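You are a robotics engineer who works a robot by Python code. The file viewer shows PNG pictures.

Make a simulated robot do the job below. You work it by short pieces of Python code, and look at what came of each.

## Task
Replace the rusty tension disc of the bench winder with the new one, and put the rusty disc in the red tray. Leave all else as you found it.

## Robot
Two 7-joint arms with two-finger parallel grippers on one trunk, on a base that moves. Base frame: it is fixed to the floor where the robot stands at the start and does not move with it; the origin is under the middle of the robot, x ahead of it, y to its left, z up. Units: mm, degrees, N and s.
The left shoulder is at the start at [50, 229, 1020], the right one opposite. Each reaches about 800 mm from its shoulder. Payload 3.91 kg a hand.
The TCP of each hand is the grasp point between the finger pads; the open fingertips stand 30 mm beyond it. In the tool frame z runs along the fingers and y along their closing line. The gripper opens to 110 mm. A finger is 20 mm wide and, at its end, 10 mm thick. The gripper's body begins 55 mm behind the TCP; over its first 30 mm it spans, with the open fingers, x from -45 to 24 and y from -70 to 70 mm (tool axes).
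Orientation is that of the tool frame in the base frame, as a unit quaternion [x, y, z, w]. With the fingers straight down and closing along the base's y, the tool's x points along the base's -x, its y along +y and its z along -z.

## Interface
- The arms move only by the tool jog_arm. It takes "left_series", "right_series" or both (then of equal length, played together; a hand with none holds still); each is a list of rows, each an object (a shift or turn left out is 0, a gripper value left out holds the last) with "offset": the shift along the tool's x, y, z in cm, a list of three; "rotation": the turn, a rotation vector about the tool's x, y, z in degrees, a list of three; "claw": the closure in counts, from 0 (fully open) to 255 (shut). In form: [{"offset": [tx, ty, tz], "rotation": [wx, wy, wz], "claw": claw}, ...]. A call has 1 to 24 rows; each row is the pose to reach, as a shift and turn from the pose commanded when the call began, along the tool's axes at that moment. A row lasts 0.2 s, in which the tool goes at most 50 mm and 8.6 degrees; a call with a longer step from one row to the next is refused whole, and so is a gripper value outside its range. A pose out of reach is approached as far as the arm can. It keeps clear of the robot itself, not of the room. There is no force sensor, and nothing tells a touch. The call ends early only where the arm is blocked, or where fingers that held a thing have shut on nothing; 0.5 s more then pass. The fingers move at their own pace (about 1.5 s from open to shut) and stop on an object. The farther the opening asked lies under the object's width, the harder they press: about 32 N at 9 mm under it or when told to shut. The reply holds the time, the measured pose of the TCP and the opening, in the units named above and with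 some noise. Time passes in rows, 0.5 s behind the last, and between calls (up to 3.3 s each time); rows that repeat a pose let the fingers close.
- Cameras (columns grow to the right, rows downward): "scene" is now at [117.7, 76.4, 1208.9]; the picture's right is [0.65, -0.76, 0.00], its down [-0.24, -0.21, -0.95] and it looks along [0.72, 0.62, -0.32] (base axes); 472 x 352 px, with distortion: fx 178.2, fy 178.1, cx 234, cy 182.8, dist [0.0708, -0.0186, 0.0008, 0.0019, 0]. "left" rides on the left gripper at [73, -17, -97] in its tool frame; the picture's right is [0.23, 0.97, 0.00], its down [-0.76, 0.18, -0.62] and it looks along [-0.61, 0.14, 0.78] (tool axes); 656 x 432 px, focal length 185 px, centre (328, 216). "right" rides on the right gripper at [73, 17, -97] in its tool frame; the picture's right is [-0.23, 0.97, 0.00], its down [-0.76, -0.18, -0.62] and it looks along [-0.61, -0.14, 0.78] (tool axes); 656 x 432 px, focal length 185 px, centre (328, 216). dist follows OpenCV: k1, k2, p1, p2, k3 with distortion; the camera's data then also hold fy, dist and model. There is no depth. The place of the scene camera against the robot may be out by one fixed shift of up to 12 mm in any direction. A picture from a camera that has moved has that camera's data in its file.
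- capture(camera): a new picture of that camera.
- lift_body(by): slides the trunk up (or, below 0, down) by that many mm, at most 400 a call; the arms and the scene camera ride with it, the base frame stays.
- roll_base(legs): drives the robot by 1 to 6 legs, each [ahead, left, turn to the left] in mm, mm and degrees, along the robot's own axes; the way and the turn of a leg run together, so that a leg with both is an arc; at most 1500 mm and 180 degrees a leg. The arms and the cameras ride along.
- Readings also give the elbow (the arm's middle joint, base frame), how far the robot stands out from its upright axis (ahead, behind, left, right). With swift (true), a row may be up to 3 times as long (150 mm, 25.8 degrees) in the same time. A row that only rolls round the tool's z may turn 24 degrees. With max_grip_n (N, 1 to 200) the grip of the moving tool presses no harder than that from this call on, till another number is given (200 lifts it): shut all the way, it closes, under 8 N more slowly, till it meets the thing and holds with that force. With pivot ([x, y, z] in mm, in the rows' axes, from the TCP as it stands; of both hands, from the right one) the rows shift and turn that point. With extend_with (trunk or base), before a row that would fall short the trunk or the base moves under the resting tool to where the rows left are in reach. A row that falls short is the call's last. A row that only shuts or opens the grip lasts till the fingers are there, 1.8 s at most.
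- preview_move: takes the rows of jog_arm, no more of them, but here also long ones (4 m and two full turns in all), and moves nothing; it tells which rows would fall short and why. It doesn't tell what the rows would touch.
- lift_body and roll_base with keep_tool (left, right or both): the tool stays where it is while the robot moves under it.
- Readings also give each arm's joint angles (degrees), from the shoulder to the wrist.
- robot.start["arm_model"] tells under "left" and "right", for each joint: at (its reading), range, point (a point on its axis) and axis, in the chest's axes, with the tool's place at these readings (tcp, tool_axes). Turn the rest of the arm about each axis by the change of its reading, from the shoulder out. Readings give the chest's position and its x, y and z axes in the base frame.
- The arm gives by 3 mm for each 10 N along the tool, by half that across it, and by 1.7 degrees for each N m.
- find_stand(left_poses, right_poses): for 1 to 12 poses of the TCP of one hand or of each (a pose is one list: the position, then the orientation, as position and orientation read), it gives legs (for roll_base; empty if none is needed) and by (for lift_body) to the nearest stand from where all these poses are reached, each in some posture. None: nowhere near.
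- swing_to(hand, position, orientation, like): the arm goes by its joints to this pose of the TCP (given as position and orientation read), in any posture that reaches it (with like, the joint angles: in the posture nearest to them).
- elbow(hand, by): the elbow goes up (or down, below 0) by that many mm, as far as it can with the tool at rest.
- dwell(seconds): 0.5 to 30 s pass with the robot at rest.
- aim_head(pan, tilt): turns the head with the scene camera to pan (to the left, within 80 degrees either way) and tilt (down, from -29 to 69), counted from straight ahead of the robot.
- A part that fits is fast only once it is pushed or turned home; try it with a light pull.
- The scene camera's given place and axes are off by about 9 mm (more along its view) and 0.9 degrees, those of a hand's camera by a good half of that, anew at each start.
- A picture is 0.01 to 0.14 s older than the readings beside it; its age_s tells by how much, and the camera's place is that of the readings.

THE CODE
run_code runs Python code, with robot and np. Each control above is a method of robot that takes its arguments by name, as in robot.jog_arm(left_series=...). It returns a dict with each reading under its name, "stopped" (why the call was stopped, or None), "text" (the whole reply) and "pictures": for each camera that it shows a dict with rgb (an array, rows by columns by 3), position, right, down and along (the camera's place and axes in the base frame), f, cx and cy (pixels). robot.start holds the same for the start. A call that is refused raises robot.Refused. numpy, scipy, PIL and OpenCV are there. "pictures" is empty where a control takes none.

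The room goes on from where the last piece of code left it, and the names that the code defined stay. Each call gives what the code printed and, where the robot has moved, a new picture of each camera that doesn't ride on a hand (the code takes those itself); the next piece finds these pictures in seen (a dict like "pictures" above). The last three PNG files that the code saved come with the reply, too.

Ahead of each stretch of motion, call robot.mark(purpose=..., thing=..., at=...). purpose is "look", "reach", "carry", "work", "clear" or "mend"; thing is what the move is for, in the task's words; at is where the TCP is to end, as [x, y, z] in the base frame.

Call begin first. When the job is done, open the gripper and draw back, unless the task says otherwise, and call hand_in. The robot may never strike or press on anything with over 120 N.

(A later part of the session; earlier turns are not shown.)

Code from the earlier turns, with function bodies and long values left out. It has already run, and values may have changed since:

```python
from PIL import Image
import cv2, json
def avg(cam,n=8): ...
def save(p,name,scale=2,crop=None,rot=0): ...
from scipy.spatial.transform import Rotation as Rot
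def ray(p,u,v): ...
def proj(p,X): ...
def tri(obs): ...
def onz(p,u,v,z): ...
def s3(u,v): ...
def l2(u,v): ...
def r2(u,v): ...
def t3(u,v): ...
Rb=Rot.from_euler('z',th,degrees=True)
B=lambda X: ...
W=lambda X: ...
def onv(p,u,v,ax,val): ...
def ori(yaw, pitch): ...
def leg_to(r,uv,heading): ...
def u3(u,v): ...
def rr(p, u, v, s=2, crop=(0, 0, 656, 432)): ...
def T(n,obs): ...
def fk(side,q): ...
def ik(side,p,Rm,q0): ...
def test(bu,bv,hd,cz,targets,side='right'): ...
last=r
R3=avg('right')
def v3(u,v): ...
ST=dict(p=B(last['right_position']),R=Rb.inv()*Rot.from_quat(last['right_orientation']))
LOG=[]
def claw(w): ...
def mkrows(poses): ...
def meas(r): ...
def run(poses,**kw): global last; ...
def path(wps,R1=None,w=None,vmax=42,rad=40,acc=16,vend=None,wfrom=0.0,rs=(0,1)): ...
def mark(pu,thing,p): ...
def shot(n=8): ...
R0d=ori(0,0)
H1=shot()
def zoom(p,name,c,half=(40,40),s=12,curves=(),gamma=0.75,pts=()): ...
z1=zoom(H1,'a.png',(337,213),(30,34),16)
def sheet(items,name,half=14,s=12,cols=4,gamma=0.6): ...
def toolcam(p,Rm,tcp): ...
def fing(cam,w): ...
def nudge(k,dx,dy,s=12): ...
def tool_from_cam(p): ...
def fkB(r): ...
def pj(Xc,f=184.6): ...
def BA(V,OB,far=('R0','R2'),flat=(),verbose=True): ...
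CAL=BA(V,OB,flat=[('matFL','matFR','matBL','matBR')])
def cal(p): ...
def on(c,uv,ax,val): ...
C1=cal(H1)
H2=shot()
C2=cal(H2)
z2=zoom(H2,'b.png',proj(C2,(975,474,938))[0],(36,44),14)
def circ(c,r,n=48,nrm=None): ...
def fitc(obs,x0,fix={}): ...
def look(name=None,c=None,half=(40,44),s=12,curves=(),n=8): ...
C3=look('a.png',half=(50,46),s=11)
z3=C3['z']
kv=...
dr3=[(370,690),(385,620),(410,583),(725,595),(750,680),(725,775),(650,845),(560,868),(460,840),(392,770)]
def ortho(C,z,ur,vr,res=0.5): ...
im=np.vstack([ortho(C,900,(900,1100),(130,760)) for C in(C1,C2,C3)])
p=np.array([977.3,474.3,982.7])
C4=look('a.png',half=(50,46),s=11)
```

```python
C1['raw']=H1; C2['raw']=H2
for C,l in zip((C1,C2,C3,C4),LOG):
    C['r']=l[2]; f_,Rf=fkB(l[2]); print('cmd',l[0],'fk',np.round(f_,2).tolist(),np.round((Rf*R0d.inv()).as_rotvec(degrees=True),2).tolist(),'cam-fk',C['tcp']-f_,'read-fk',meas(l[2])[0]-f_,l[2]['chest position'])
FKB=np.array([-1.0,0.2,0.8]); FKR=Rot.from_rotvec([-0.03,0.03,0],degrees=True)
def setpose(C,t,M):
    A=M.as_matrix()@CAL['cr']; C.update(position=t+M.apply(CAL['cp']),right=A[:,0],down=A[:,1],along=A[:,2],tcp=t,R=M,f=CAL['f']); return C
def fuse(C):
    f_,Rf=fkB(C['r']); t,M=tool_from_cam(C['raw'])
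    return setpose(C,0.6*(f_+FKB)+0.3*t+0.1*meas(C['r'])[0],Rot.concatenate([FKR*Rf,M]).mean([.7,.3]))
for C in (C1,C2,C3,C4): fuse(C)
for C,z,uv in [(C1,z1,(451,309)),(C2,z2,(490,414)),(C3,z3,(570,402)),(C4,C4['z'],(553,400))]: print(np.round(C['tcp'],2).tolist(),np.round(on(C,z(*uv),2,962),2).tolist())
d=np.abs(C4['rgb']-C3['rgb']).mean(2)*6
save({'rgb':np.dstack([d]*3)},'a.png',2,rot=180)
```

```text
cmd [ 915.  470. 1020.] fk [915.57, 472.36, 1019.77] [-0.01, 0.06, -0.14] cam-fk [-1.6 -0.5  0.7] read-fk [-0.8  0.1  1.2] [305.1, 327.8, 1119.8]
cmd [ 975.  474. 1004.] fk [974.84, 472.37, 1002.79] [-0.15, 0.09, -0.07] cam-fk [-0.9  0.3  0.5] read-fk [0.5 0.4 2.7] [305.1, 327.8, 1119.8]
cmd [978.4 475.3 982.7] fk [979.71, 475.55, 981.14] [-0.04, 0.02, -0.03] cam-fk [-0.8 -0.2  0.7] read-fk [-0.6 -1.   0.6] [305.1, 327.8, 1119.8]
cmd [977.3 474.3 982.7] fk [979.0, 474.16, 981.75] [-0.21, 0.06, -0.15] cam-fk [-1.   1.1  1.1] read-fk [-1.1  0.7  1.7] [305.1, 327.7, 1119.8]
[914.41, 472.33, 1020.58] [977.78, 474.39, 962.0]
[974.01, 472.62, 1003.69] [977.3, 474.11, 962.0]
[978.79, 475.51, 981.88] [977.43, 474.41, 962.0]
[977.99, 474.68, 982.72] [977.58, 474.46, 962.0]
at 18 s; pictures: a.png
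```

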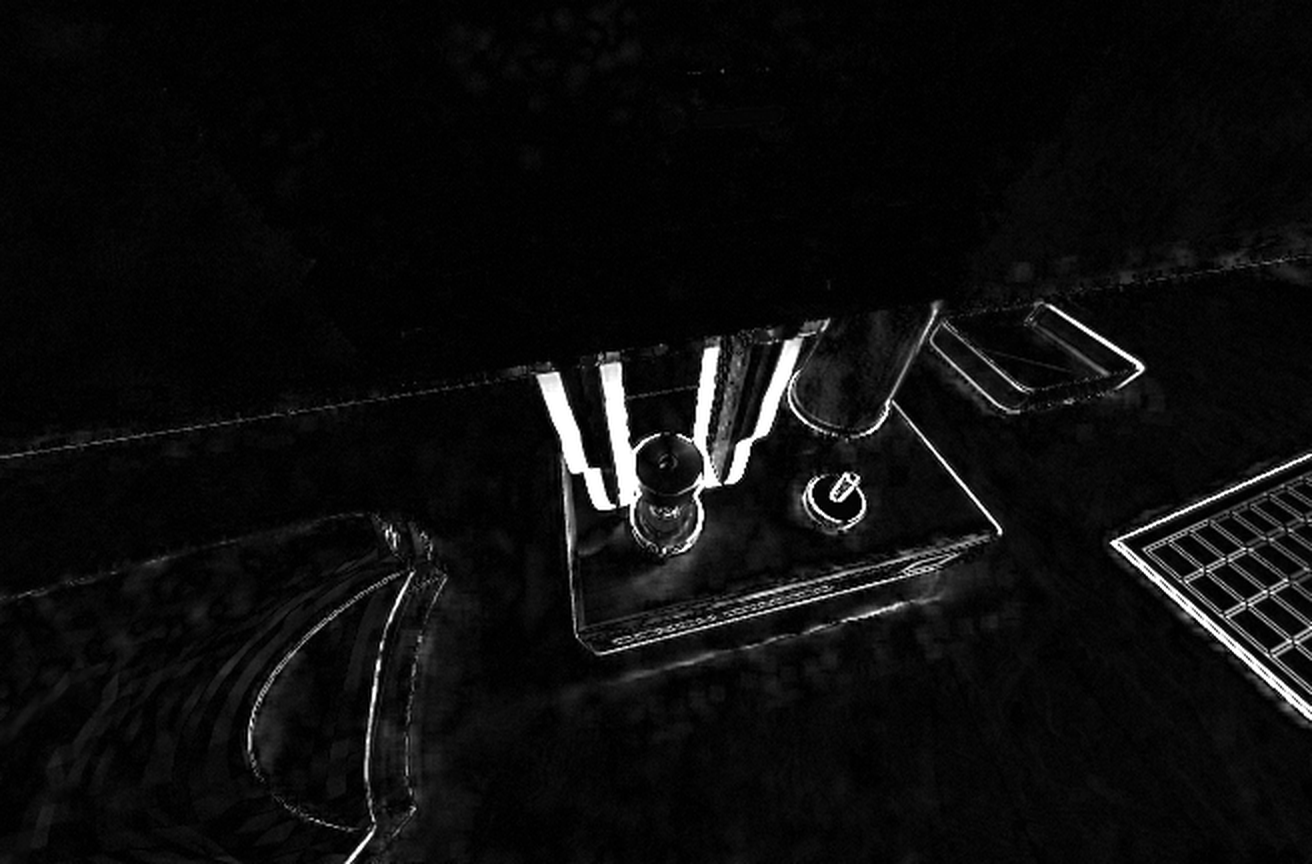

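```python
def look(name=None,c=None,half=(50,46),s=11,curves=(),n=8,gamma=.7):
    h=shot(n); C=cal(h); C['raw']=h; C['cmd']=ST['p'].copy(); C['r']=last; fuse(C)
    print('tcp',np.round(C['tcp'],2).tolist(),'cmd-tcp',ST['p']-C['tcp'],'rot',np.round((C['R']*ST['R'].inv()).as_rotvec(degrees=True),2).tolist(),'cam-fk',tool_from_cam(h)[0]-fkB(last)[0])
    if name:
        c=c if c is not None else C['tcp']+C['R'].apply([0,0,35])
        C['z']=zoom(C,name,proj(C,c)[0],half,s,[(proj(C,a),col) for a,col in curves],gamma=gamma)
    return C
mark('work','the knob of the bench winder',(977.5,474.3,1003))
run(path([(977.3,474.3,1003)],vmax=6,acc=4))
C5=look('a.png'); save(C5,'b.png',2,rot=180)
```

```text
t 18.9 stop None cmd [ 977.3  474.3 1003. ] meas [981.  470.5 992.3] rot err [-0.21, 0.15, -0.08] w 26.9 q [101.2, 22.0, -101.0, 52.3, -77.7, 91.2, -109.5] chest z 1121.1
tcp [980.42, 471.28, 993.7] cmd-tcp [-3.1  3.   9.3] rot [-0.18, 0.18, -0.12] cam-fk [0.3 2.  1.3]
at 19 s; pictures: scene, a.png, b.png
```

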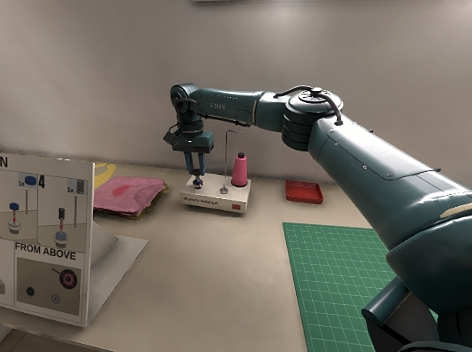

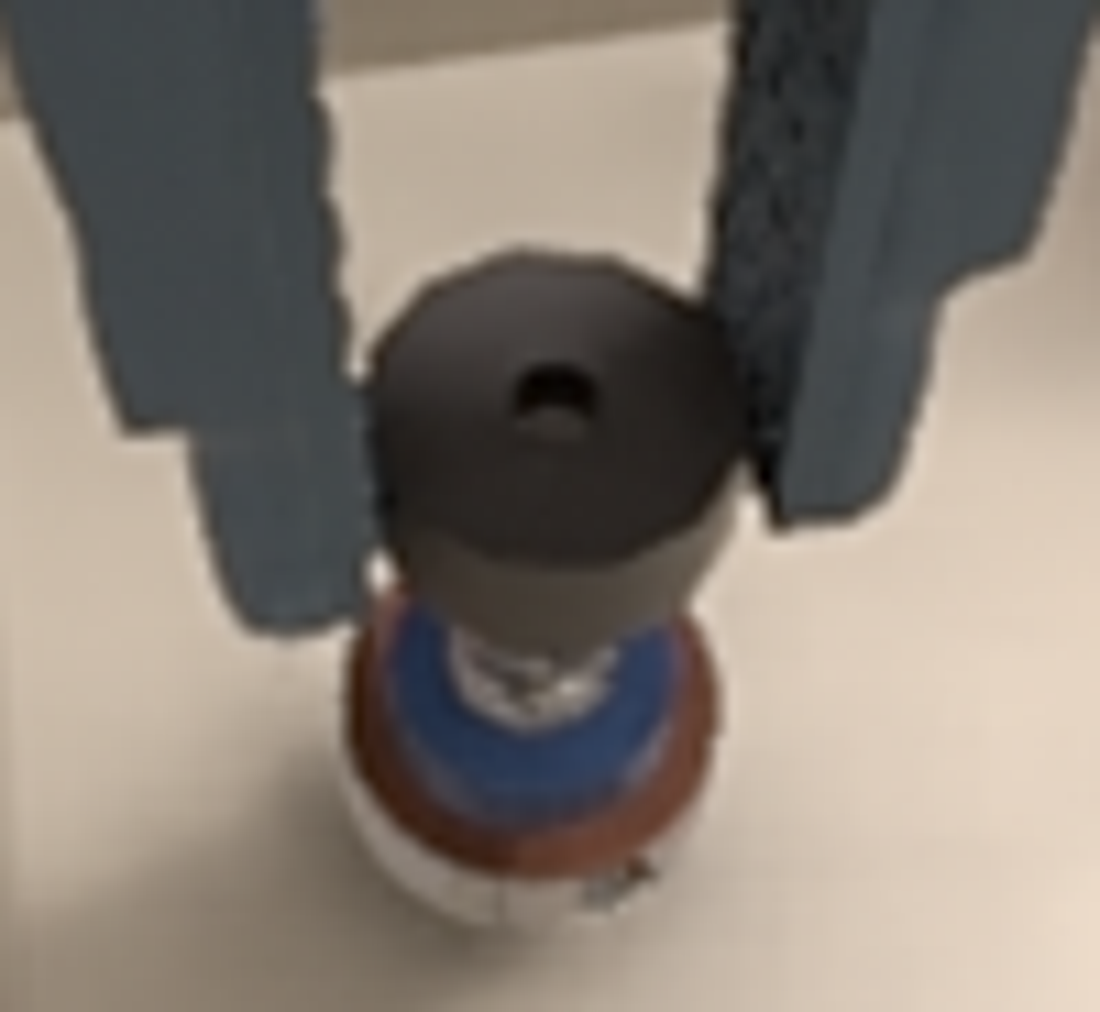

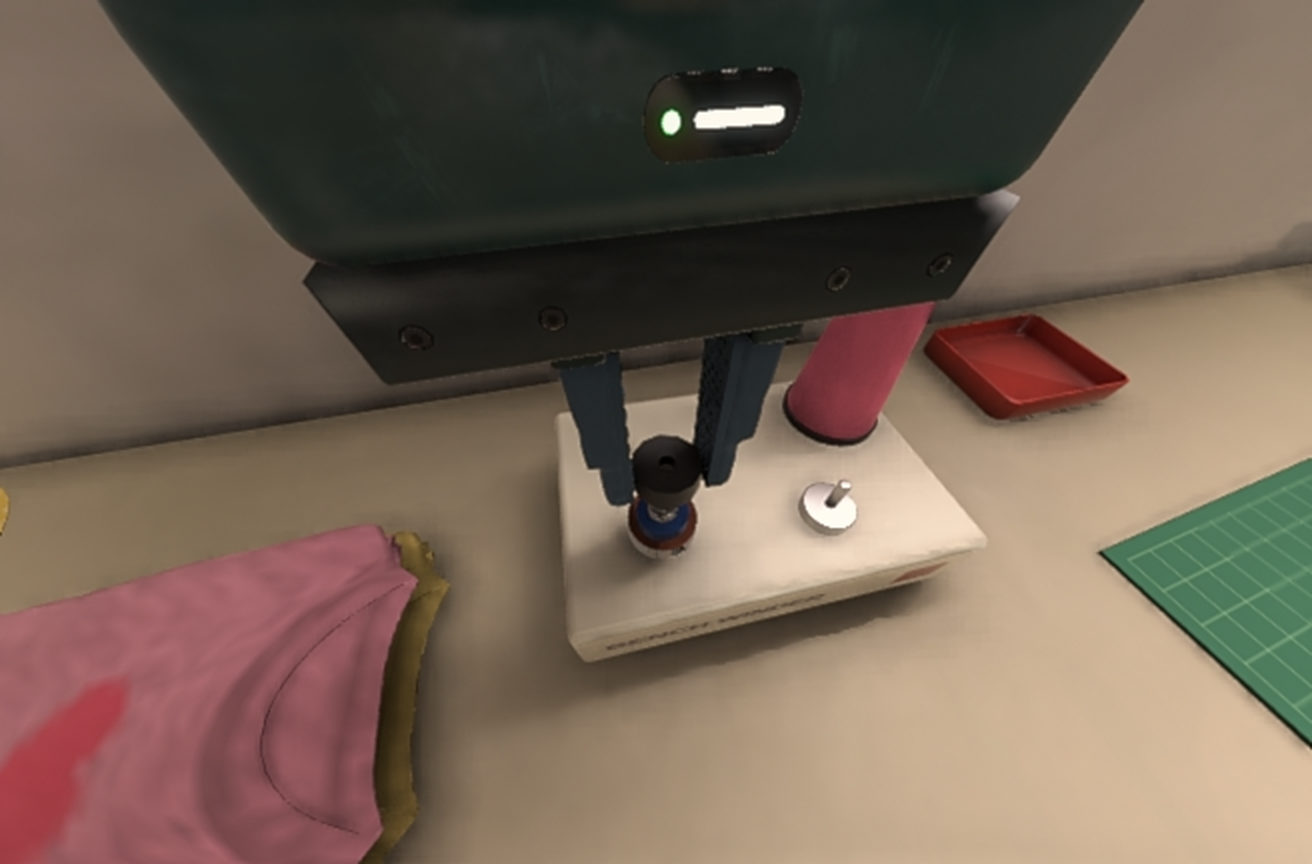

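```python
C5b=look(); print(np.abs(C5b['rgb']-C5['rgb']).mean())
mark('mend','the bench winder',(977.5,474.3,983))
run(path([(977.3,474.3,983)],vmax=5,acc=3))
C6=look('a.png')
def cardview(C,name,s=3.0):
    # card plane from calibrated points
    X=CAL['X']; a=X['cknob']; n=np.cross(X['cbob']-a,X['ccone']-a); n/=np.linalg.norm(n)
    ex=np.cross([0,0,1],n); ex/=np.linalg.norm(ex); ex*=-np.sign(ex[1]); ey=np.cross(n,ex); ey*=-np.sign(ey[2])
    xs=np.arange(-270,130,1/s); ys=np.arange(-270,50,1/s); Xs,Ys=np.meshgrid(xs,ys)
    Q=(a+Xs[...,None]*ex+Ys[...,None]*ey).reshape(-1,3)-C['position']; d=Q@C['along']
    mx=(Q@C['right']/d*C['f']+C['cx']).reshape(Xs.shape).astype('f4'); my=(Q@C['down']/d*C['f']+C['cy']).reshape(Xs.shape).astype('f4')
    im=cv2.remap(np.asarray(C['rgb'],'f4'),mx,my,cv2.INTER_CUBIC)
    Image.fromarray(np.clip(im*1.6,0,255).astype('uint8')).save(name)
def toB(p): return dict(p,position=B(p['position']),right=B(p['right']),down=B(p['down']),along=B(p['along']))
cardview(cal(R3),'b.png'); cardview(toB(avg('left',16)),'c.png')
```

```text
tcp [980.42, 471.28, 993.7] cmd-tcp [-3.1  3.   9.3] rot [-0.18, 0.18, -0.12] cam-fk [0.3 2.  1.3]
3.407934063064589
t 20.3 stop None cmd [977.3 474.3 983. ] meas [977.3 477.1 984.7] rot err [0.02, 0.11, 0.03] w 26.8 q [100.2, 21.5, -101.0, 52.1, -78.0, 90.2, -109.3] chest z 1120.3
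tcp [976.42, 477.23, 984.61] cmd-tcp [ 0.9 -2.9 -1.6] rot [-0.02, 0.12, -0.02] cam-fk [0.1 0.8 1.3]
at 20 s; pictures: scene, a.png, b.png, c.png
```

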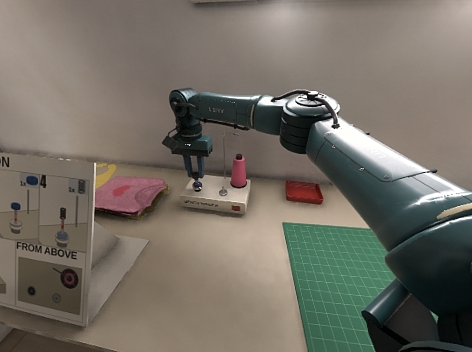

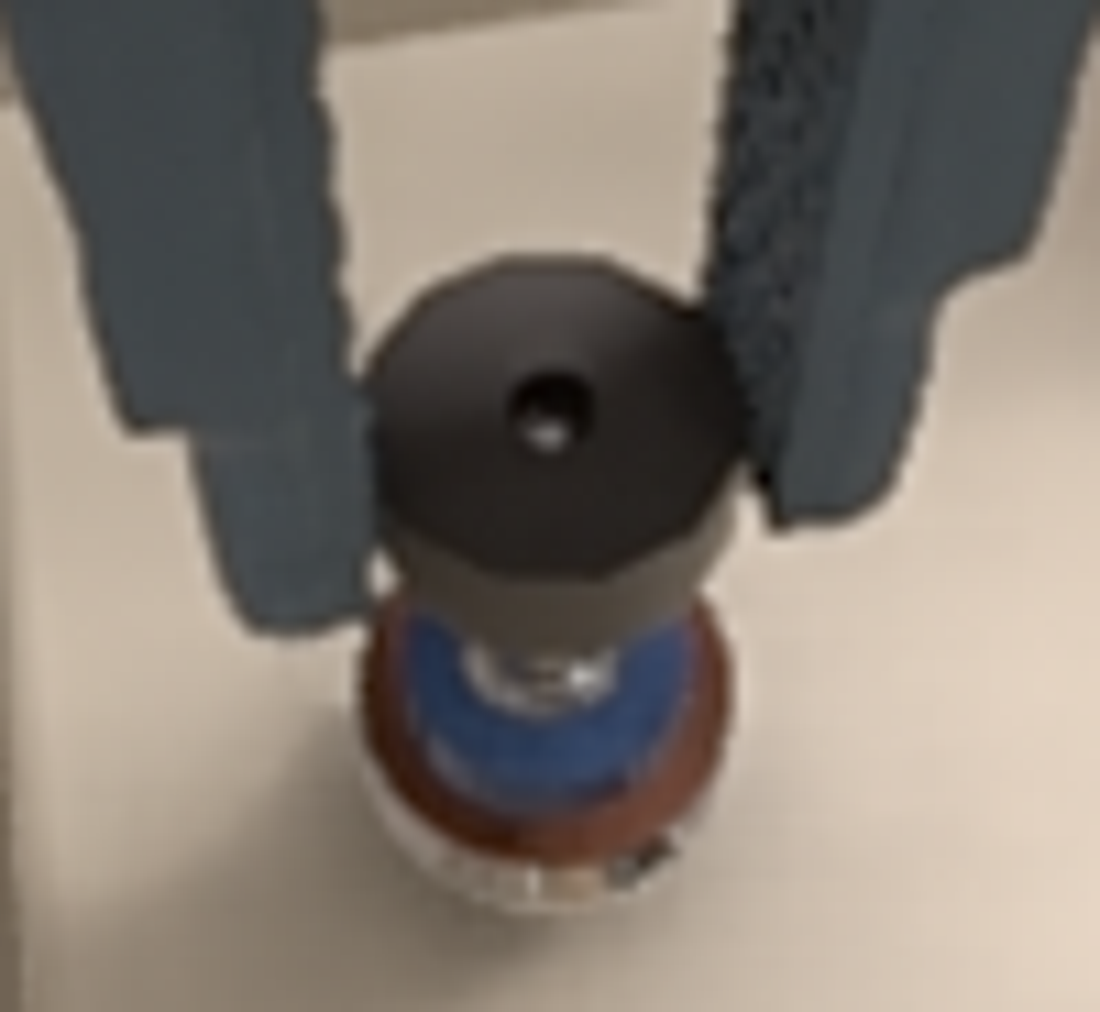

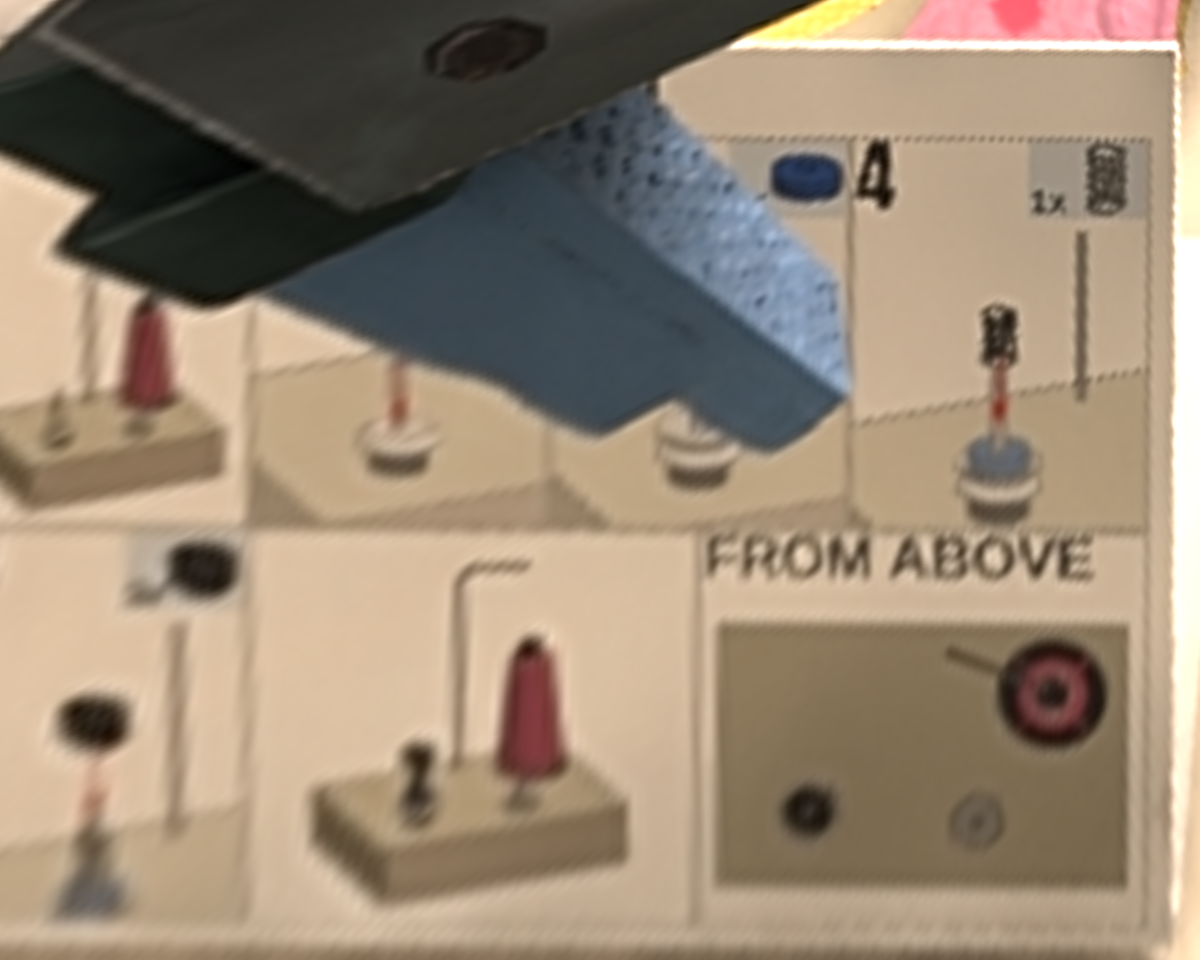

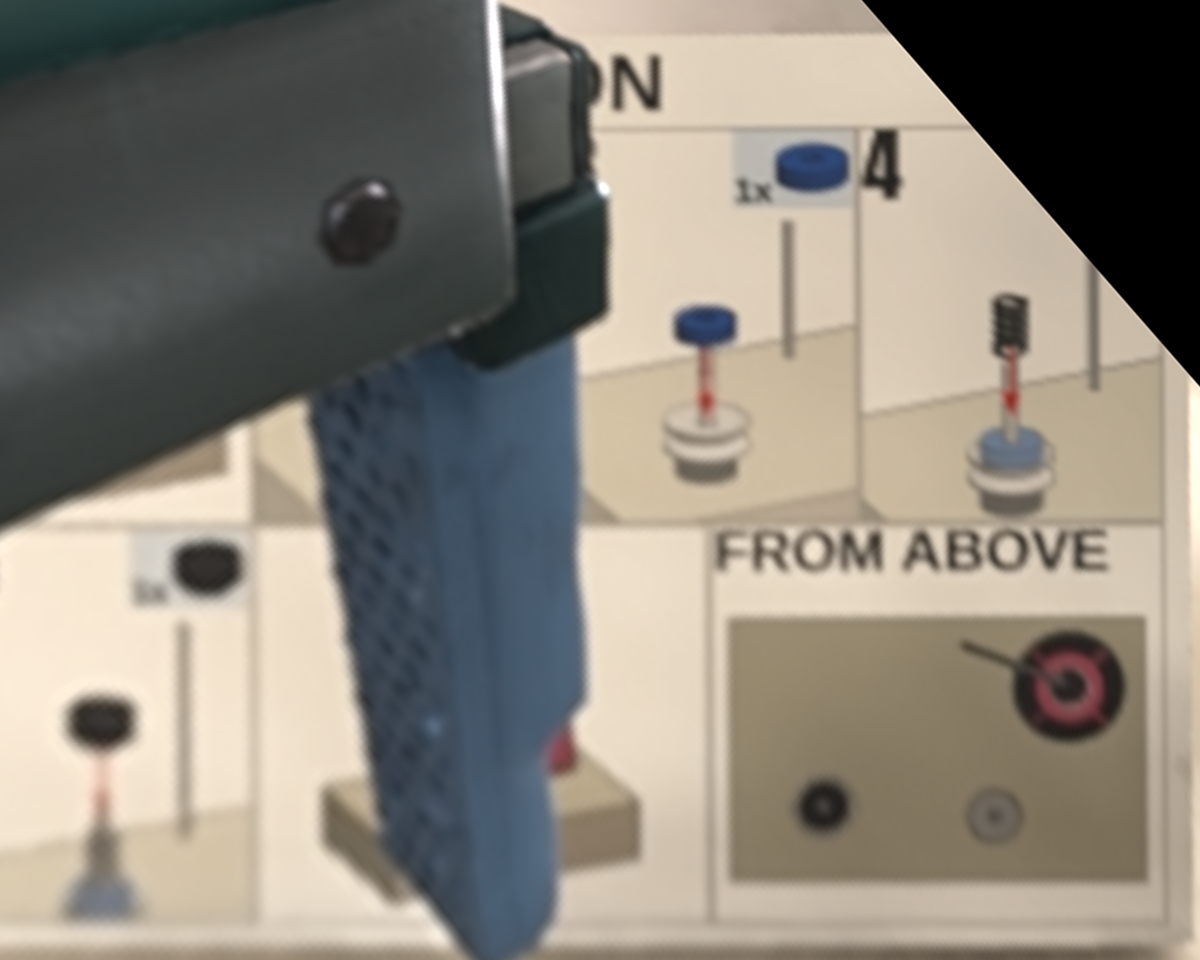

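```python
k=on(C6,C6['z'](550,410),2,962); print(k)
print('disc',fitc([(C6,C6['z'],[(360,690),(375,620),(400,585),(705,595),(735,680),(710,775),(640,842),(548,868),(450,840),(382,770)])],(977,474,918,16),{2:918}))
mark('work','the knob of the bench winder',(976.4,477,984.8))
p=np.array([976.3,477.0,984.8])
run([(p,ori(y,0),None) for y in (0,6,14,20)])
C7=look('a.png')
im=np.vstack([ortho(C,897,(900,1100),(130,760)) for C in(C4,C6,C7)]); Image.fromarray(np.clip(im,0,255).astype('uint8')).save('b.png')
```

```text
[976.4 477.2 962. ]
disc ([976.6, 476.82, 918.0, 16.44], 0.14)
t 21.5 stop None cmd [976.3 477.  984.8] meas [976.8 477.  983.6] rot err [-0.0, 0.11, 0.35] w 26.8 q [100.5, 21.0, -101.8, 51.4, -77.3, 90.0, -129.9] chest z 1121.8
tcp [976.96, 477.23, 985.89] cmd-tcp [-0.7 -0.2 -1.1] rot [-0.02, 0.1, 0.24] cam-fk [-1.4  1.5 -1.4]
at 22 s; pictures: scene, a.png, b.png
```

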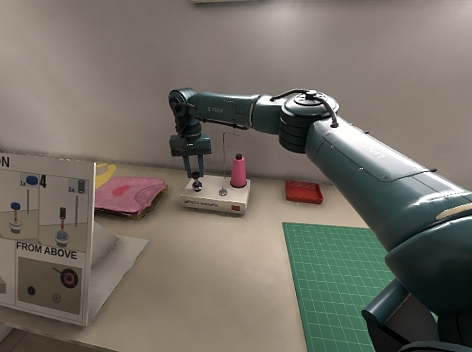

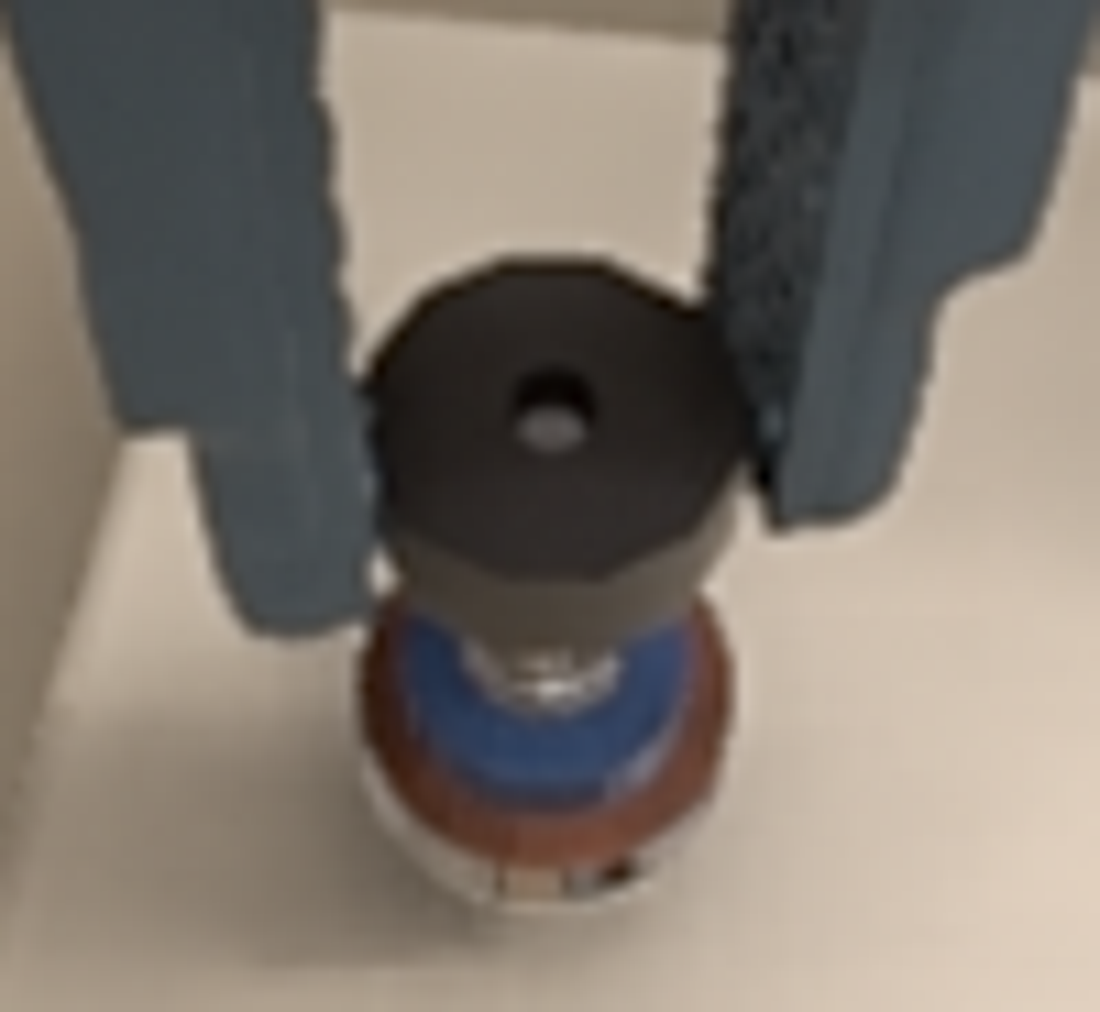

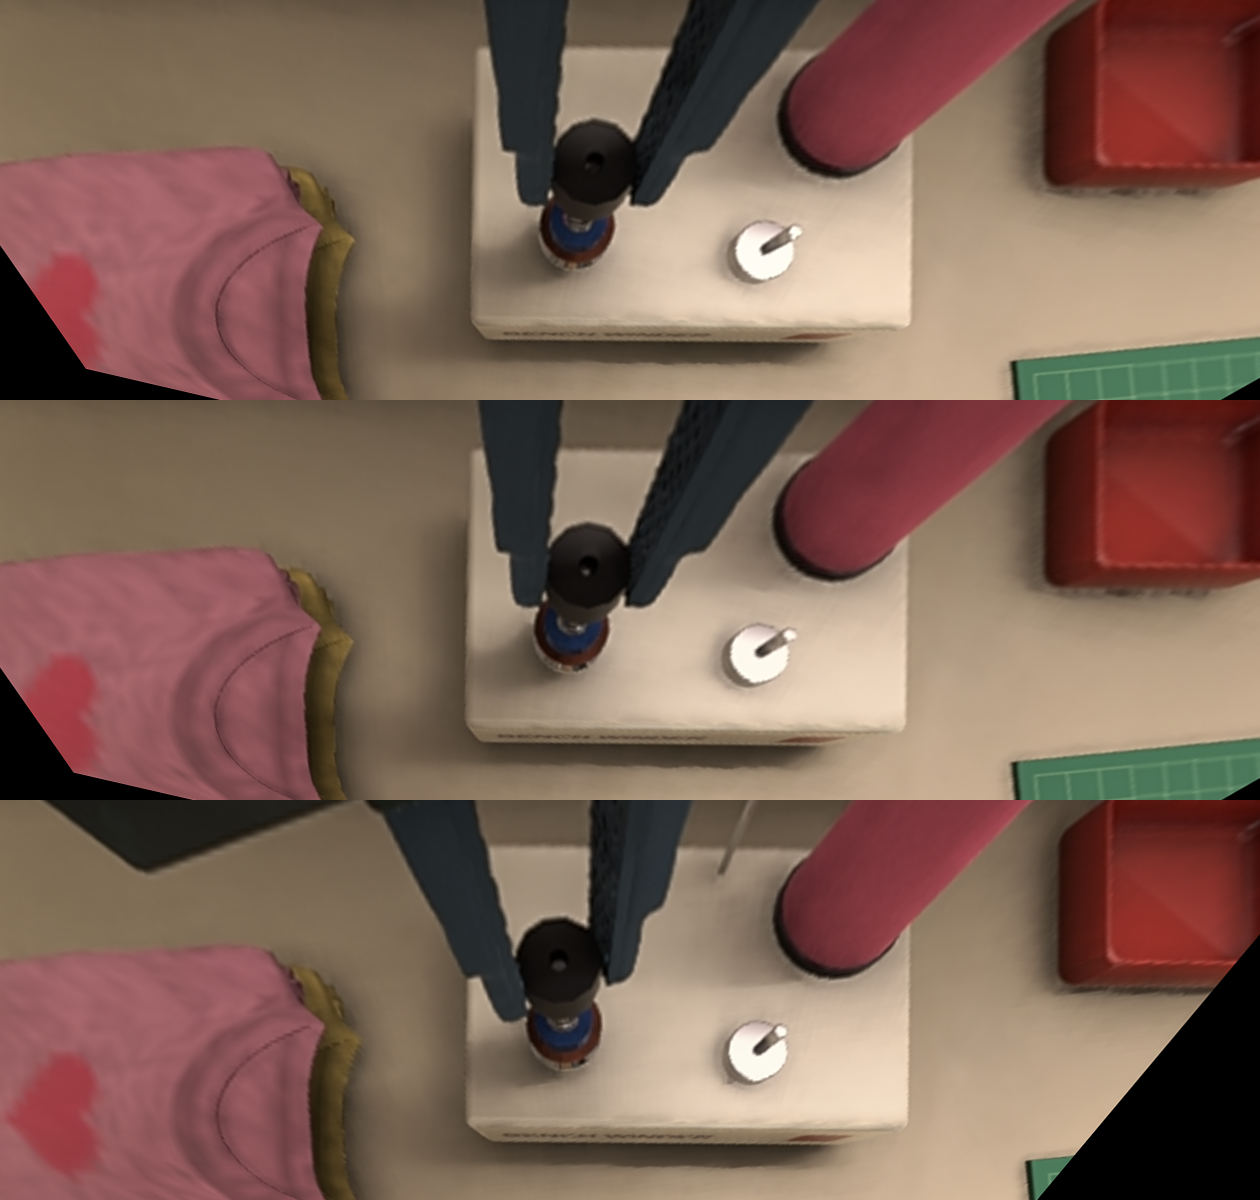

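```python
print([l[2]['chest position'] for l in LOG]); print([l[2]['robot x, y, heading'] for l in LOG]); print([l[2]['trunk travel left (down, up)'] for l in LOG]);print([l[2]['chest axes'][0] for l in LOG])
CH=np.array([305.1,327.8,1119.8]); CA=Rot.from_matrix(np.array(LOG[0][2]['chest axes']).T)
def fkB(r):
    p,Rm,_=fk('right',r['right_joint angles']); return B(CA.apply(p)+CH),Rb.inv()*CA*Rot.from_matrix(Rm)
for C in (C5,C6,C7): fuse(C); print(C['tcp'],tool_from_cam(C['raw'])[0]-fkB(C['r'])[0])
run([(p+[0,0,dz],ori(y,0),None) for y,dz in ((26,1),(34,2),(42,2.5),(50,3),(56,3),(60,3))])
C8=look('a.png'); save(C8,'b.png',2,rot=180)
```

```text
[[305.1, 327.8, 1119.8], [305.1, 327.8, 1119.8], [305.1, 327.8, 1119.8], [305.1, 327.7, 1119.8], [307.1, 326.9, 1121.1], [304.4, 328.0, 1120.3], [305.6, 326.6, 1121.8]]
[[303.2, 327.1, 58.3], [303.2, 327.1, 58.3], [303.2, 327.1, 58.3], [303.2, 327.1, 58.3], [303.2, 327.1, 58.3], [303.2, 327.1, 58.3], [303.2, 327.1, 58.3]]
[[-340.0, 163.0], [-340.0, 163.0], [-340.0, 163.0], [-340.0, 163.0], [-340.0, 163.0], [-340.0, 163.0], [-340.0, 163.0]]
[[0.5242, 0.8516, 0.0], [0.5242, 0.8516, 0.0], [0.5242, 0.8516, 0.0], [0.5243, 0.8515, 0.0001], [0.5243, 0.8515, -0.002], [0.5241, 0.8517, -0.0006], [0.5242, 0.8516, 0.0004]]
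[979.6 472.2 993.8] [1.6 0.5 1.1]
[976.8 477.  984.5] [-0.5  1.2  1.5]
[976.9 478.  984.5] [-1.3  0.2  0.9]
t 23.1 stop None cmd [976.3 477.  987.8] meas [975.6 477.9 984.3] rot err [-0.04, 0.11, 0.36] w 26.8 q [99.6, 21.3, -99.4, 52.0, -79.3, 90.9, -169.4] chest z 1120.2
tcp [975.42, 478.65, 984.53] cmd-tcp [ 0.9 -1.6  3.3] rot [-0.04, 0.08, 0.39] cam-fk [-0.   0.7 -1. ]
at 23 s; pictures: scene, a.png, b.png
```

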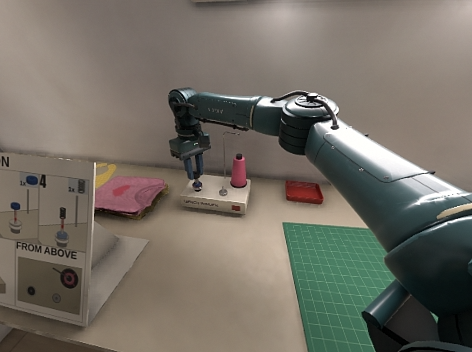

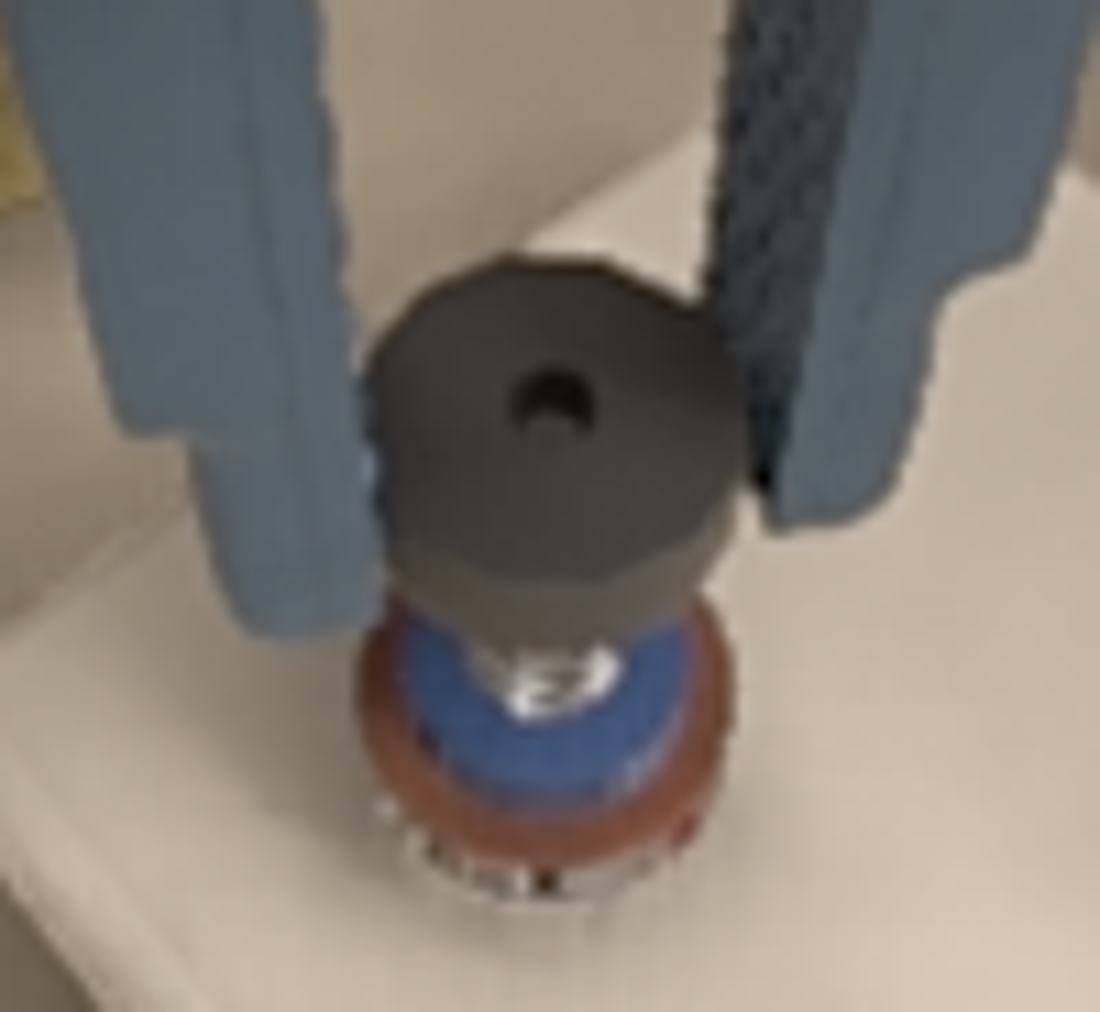

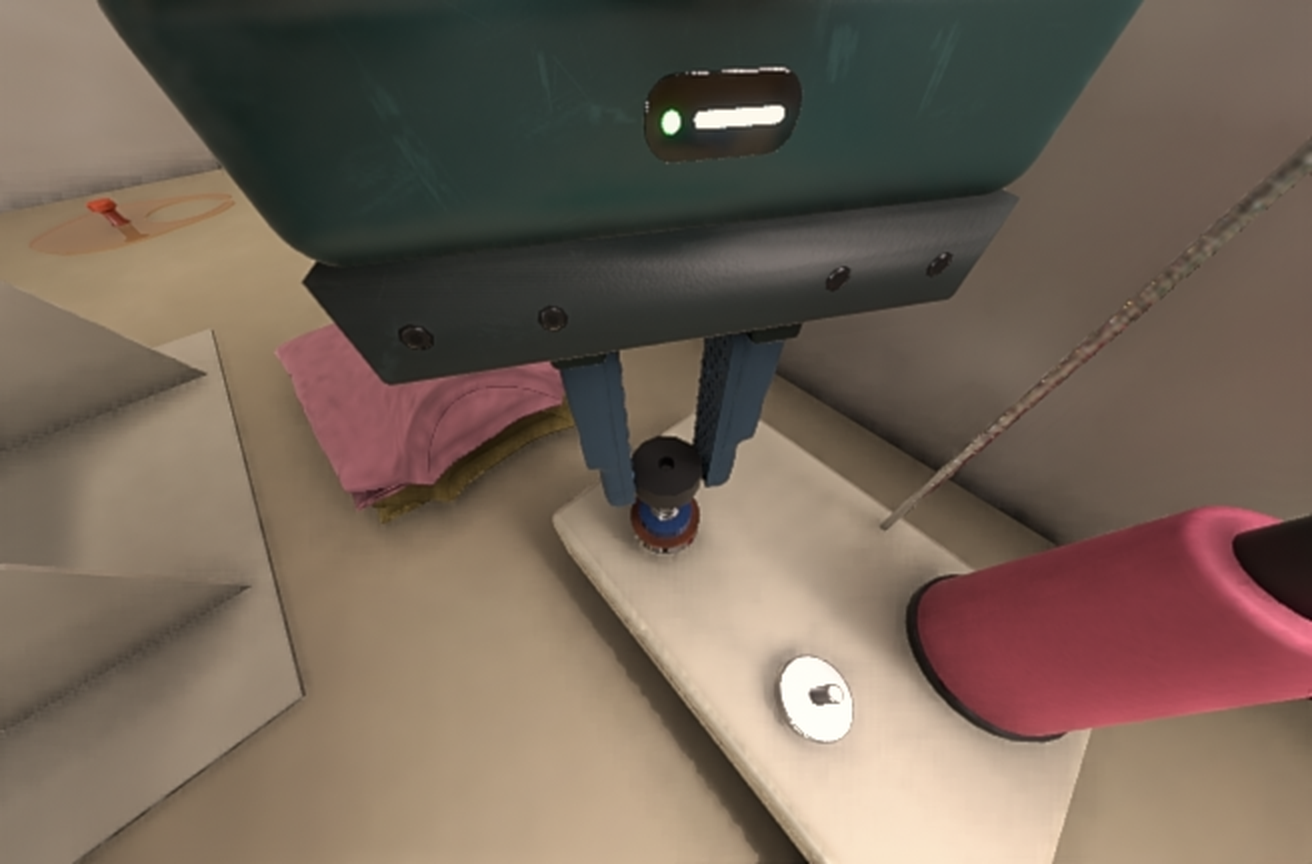

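```python
o,d=ray(C8,*rr(C8,1300,158)[1:]); 
print('rod',on(C8,rr(C8,885,526),2,898),on(C8,rr(C8,1300,158),0,1060))
def rolls(p,y0,y1,step=23):
    n=int(np.ceil(abs(y1-y0)/step))+1
    w_=np.ones(n); w_[0]=w_[-1]=.5; ys=y0+np.cumsum(w_)/w_.sum()*(y1-y0)
    return [(np.array(p,float),ori(y,0),None) for y in ys]
pg=np.array([976.3,477.2,983.0])
ps=[(pg+[0,0,1.5],ori(60,0),None),(pg+[0,0,1.5],ori(60,0),38),(pg,ori(60,0),None)]+rolls(pg,60,-150)
print(robot.preview_move(right_series=mkrows(ps))['text'])
mark('work','the knob of the bench winder',pg)
run(ps)
C9=look('a.png'); save(C9,'b.png',2,rot=180)
```

```text
rod [1062.2  401.6  898. ] [1060.   403.  1059.4]
right hand would fall short: row 13, 14 (row 13: joint 7 at its end (1 is at the shoulder); short by 1.0 mm and 157.0 degrees; another posture of the arm reaches the last pose; with extend_with the robot looks for a place from which the rows are in reach)
t 26.5 stop None cmd [976.3 477.2 983. ] meas [975.9 478.1 983.3] rot err [0.11, 0.01, -0.18] w 37.7 q [104.2, 20.0, -110.8, 51.7, -69.7, 86.2, 39.7] chest z 1120.4
tcp [975.73, 478.85, 983.91] cmd-tcp [ 0.6 -1.7 -0.9] rot [0.04, 0.06, -0.16] cam-fk [-1.8  0.4  1.1]
at 26 s; pictures: scene, a.png, b.png
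```

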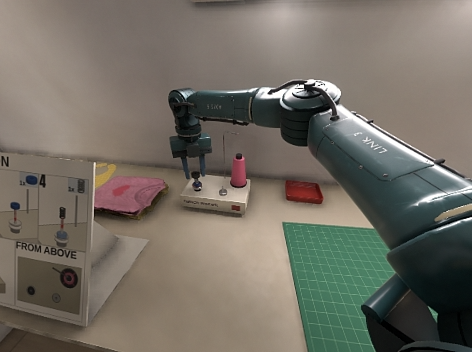

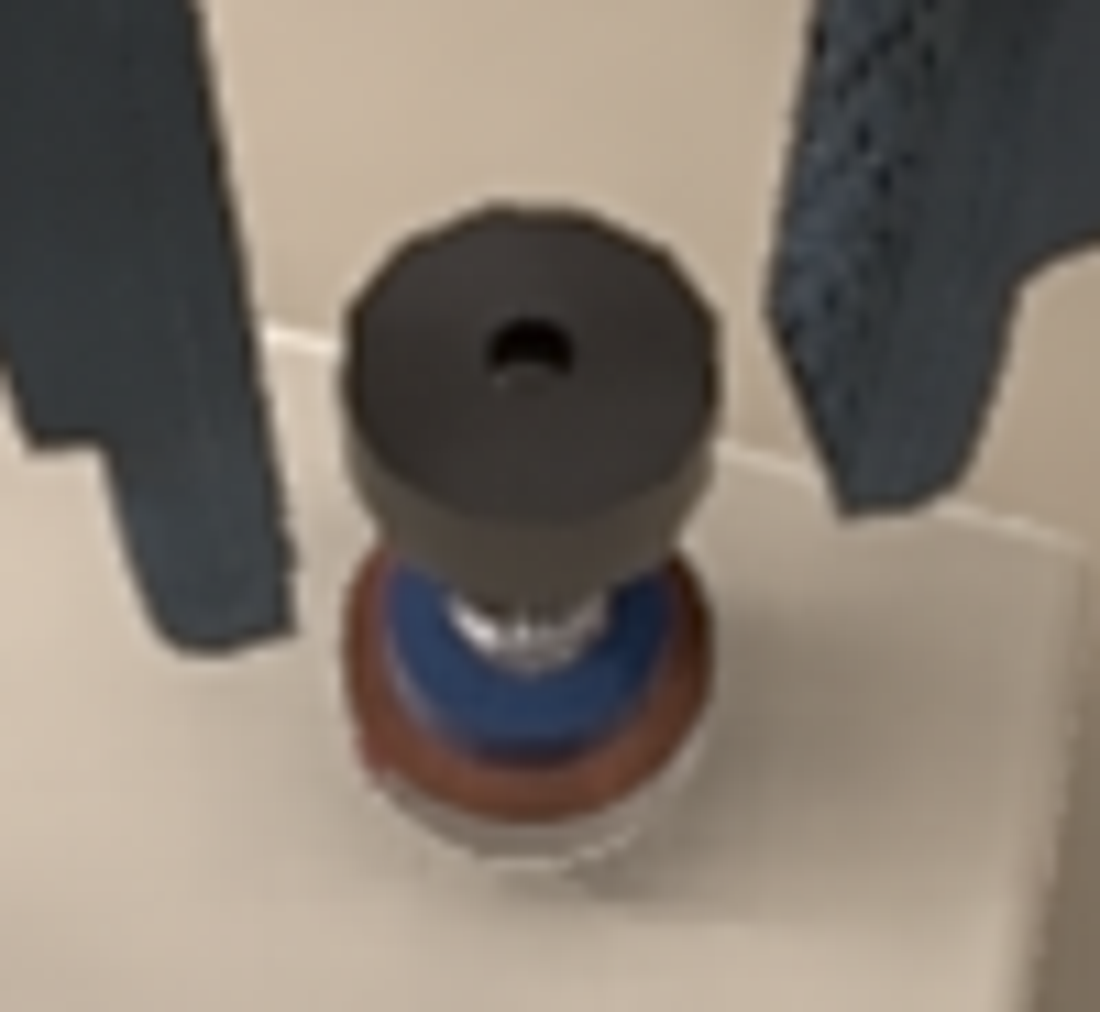

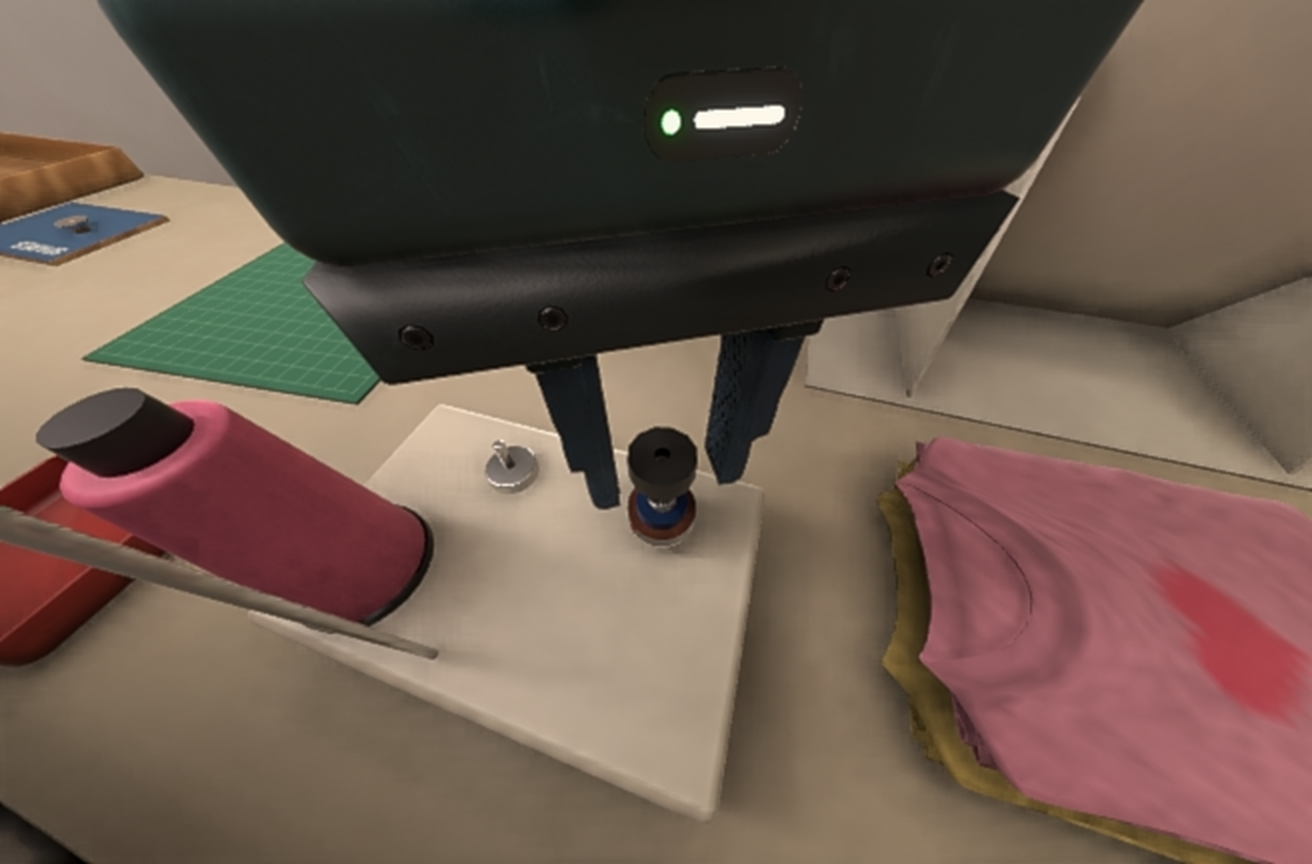

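```python
z9=C9['z']
print(on(C9,z9(530,354),2,962))
d9=[(343,645),(358,580),(385,545),(685,555),(715,640),(695,725),(625,797),(530,824),(435,798),(365,725)]
print('disc',fitc([(C9,z9,d9)],(977,474,918,16),{2:918}))
print('disc8',fitc([(C8,C8['z'],[(358,690),(372,625),(398,590),(705,598),(736,685),(712,775),(640,845),(548,870),(450,843),(380,770)])],(977,474,918,16),{2:918}),on(C8,C8['z'](553,407),2,962))
print('mat',on(C9,rr(C9,358,403),2,851.5),on(C9,rr(C9,82,358),2,851.5),'cstand',on(C9,rr(C9,806,385),2,852),on(C8,rr(C8,303,696),2,852))
print('rod',on(C9,rr(C9,435,654),2,898),tri([(C9,*rr(C9,435,654)[1:]),(C8,*rr(C8,885,526)[1:])]))
im=np.vstack([ortho(C,898,(900,1100),(130,760)) for C in(C7,C8,C9)]); Image.fromarray(np.clip(im,0,255).astype('uint8')).save('b.png')
zoom(C9,'a.png',rr(C9,80,228)[1:],(40,22),14)
```

```text
[971.9 476.3 962. ]
disc ([972.27, 476.57, 918.0, 16.48], 0.15)
disc8 ([975.61, 478.52, 918.0, 16.47], 0.14) [975.7 478.7 962. ]
mat [921.1 191.7 851.5] [ 948.8 -111.3  851.5] cstand [792.5 555.9 852. ] [792.3 554.1 852. ]
rod [1057.8  399.5  898. ] (array([1057.7,  402.4,  903.7]), [0.2, 0.2])
at 26 s; pictures: b.png, a.png
```

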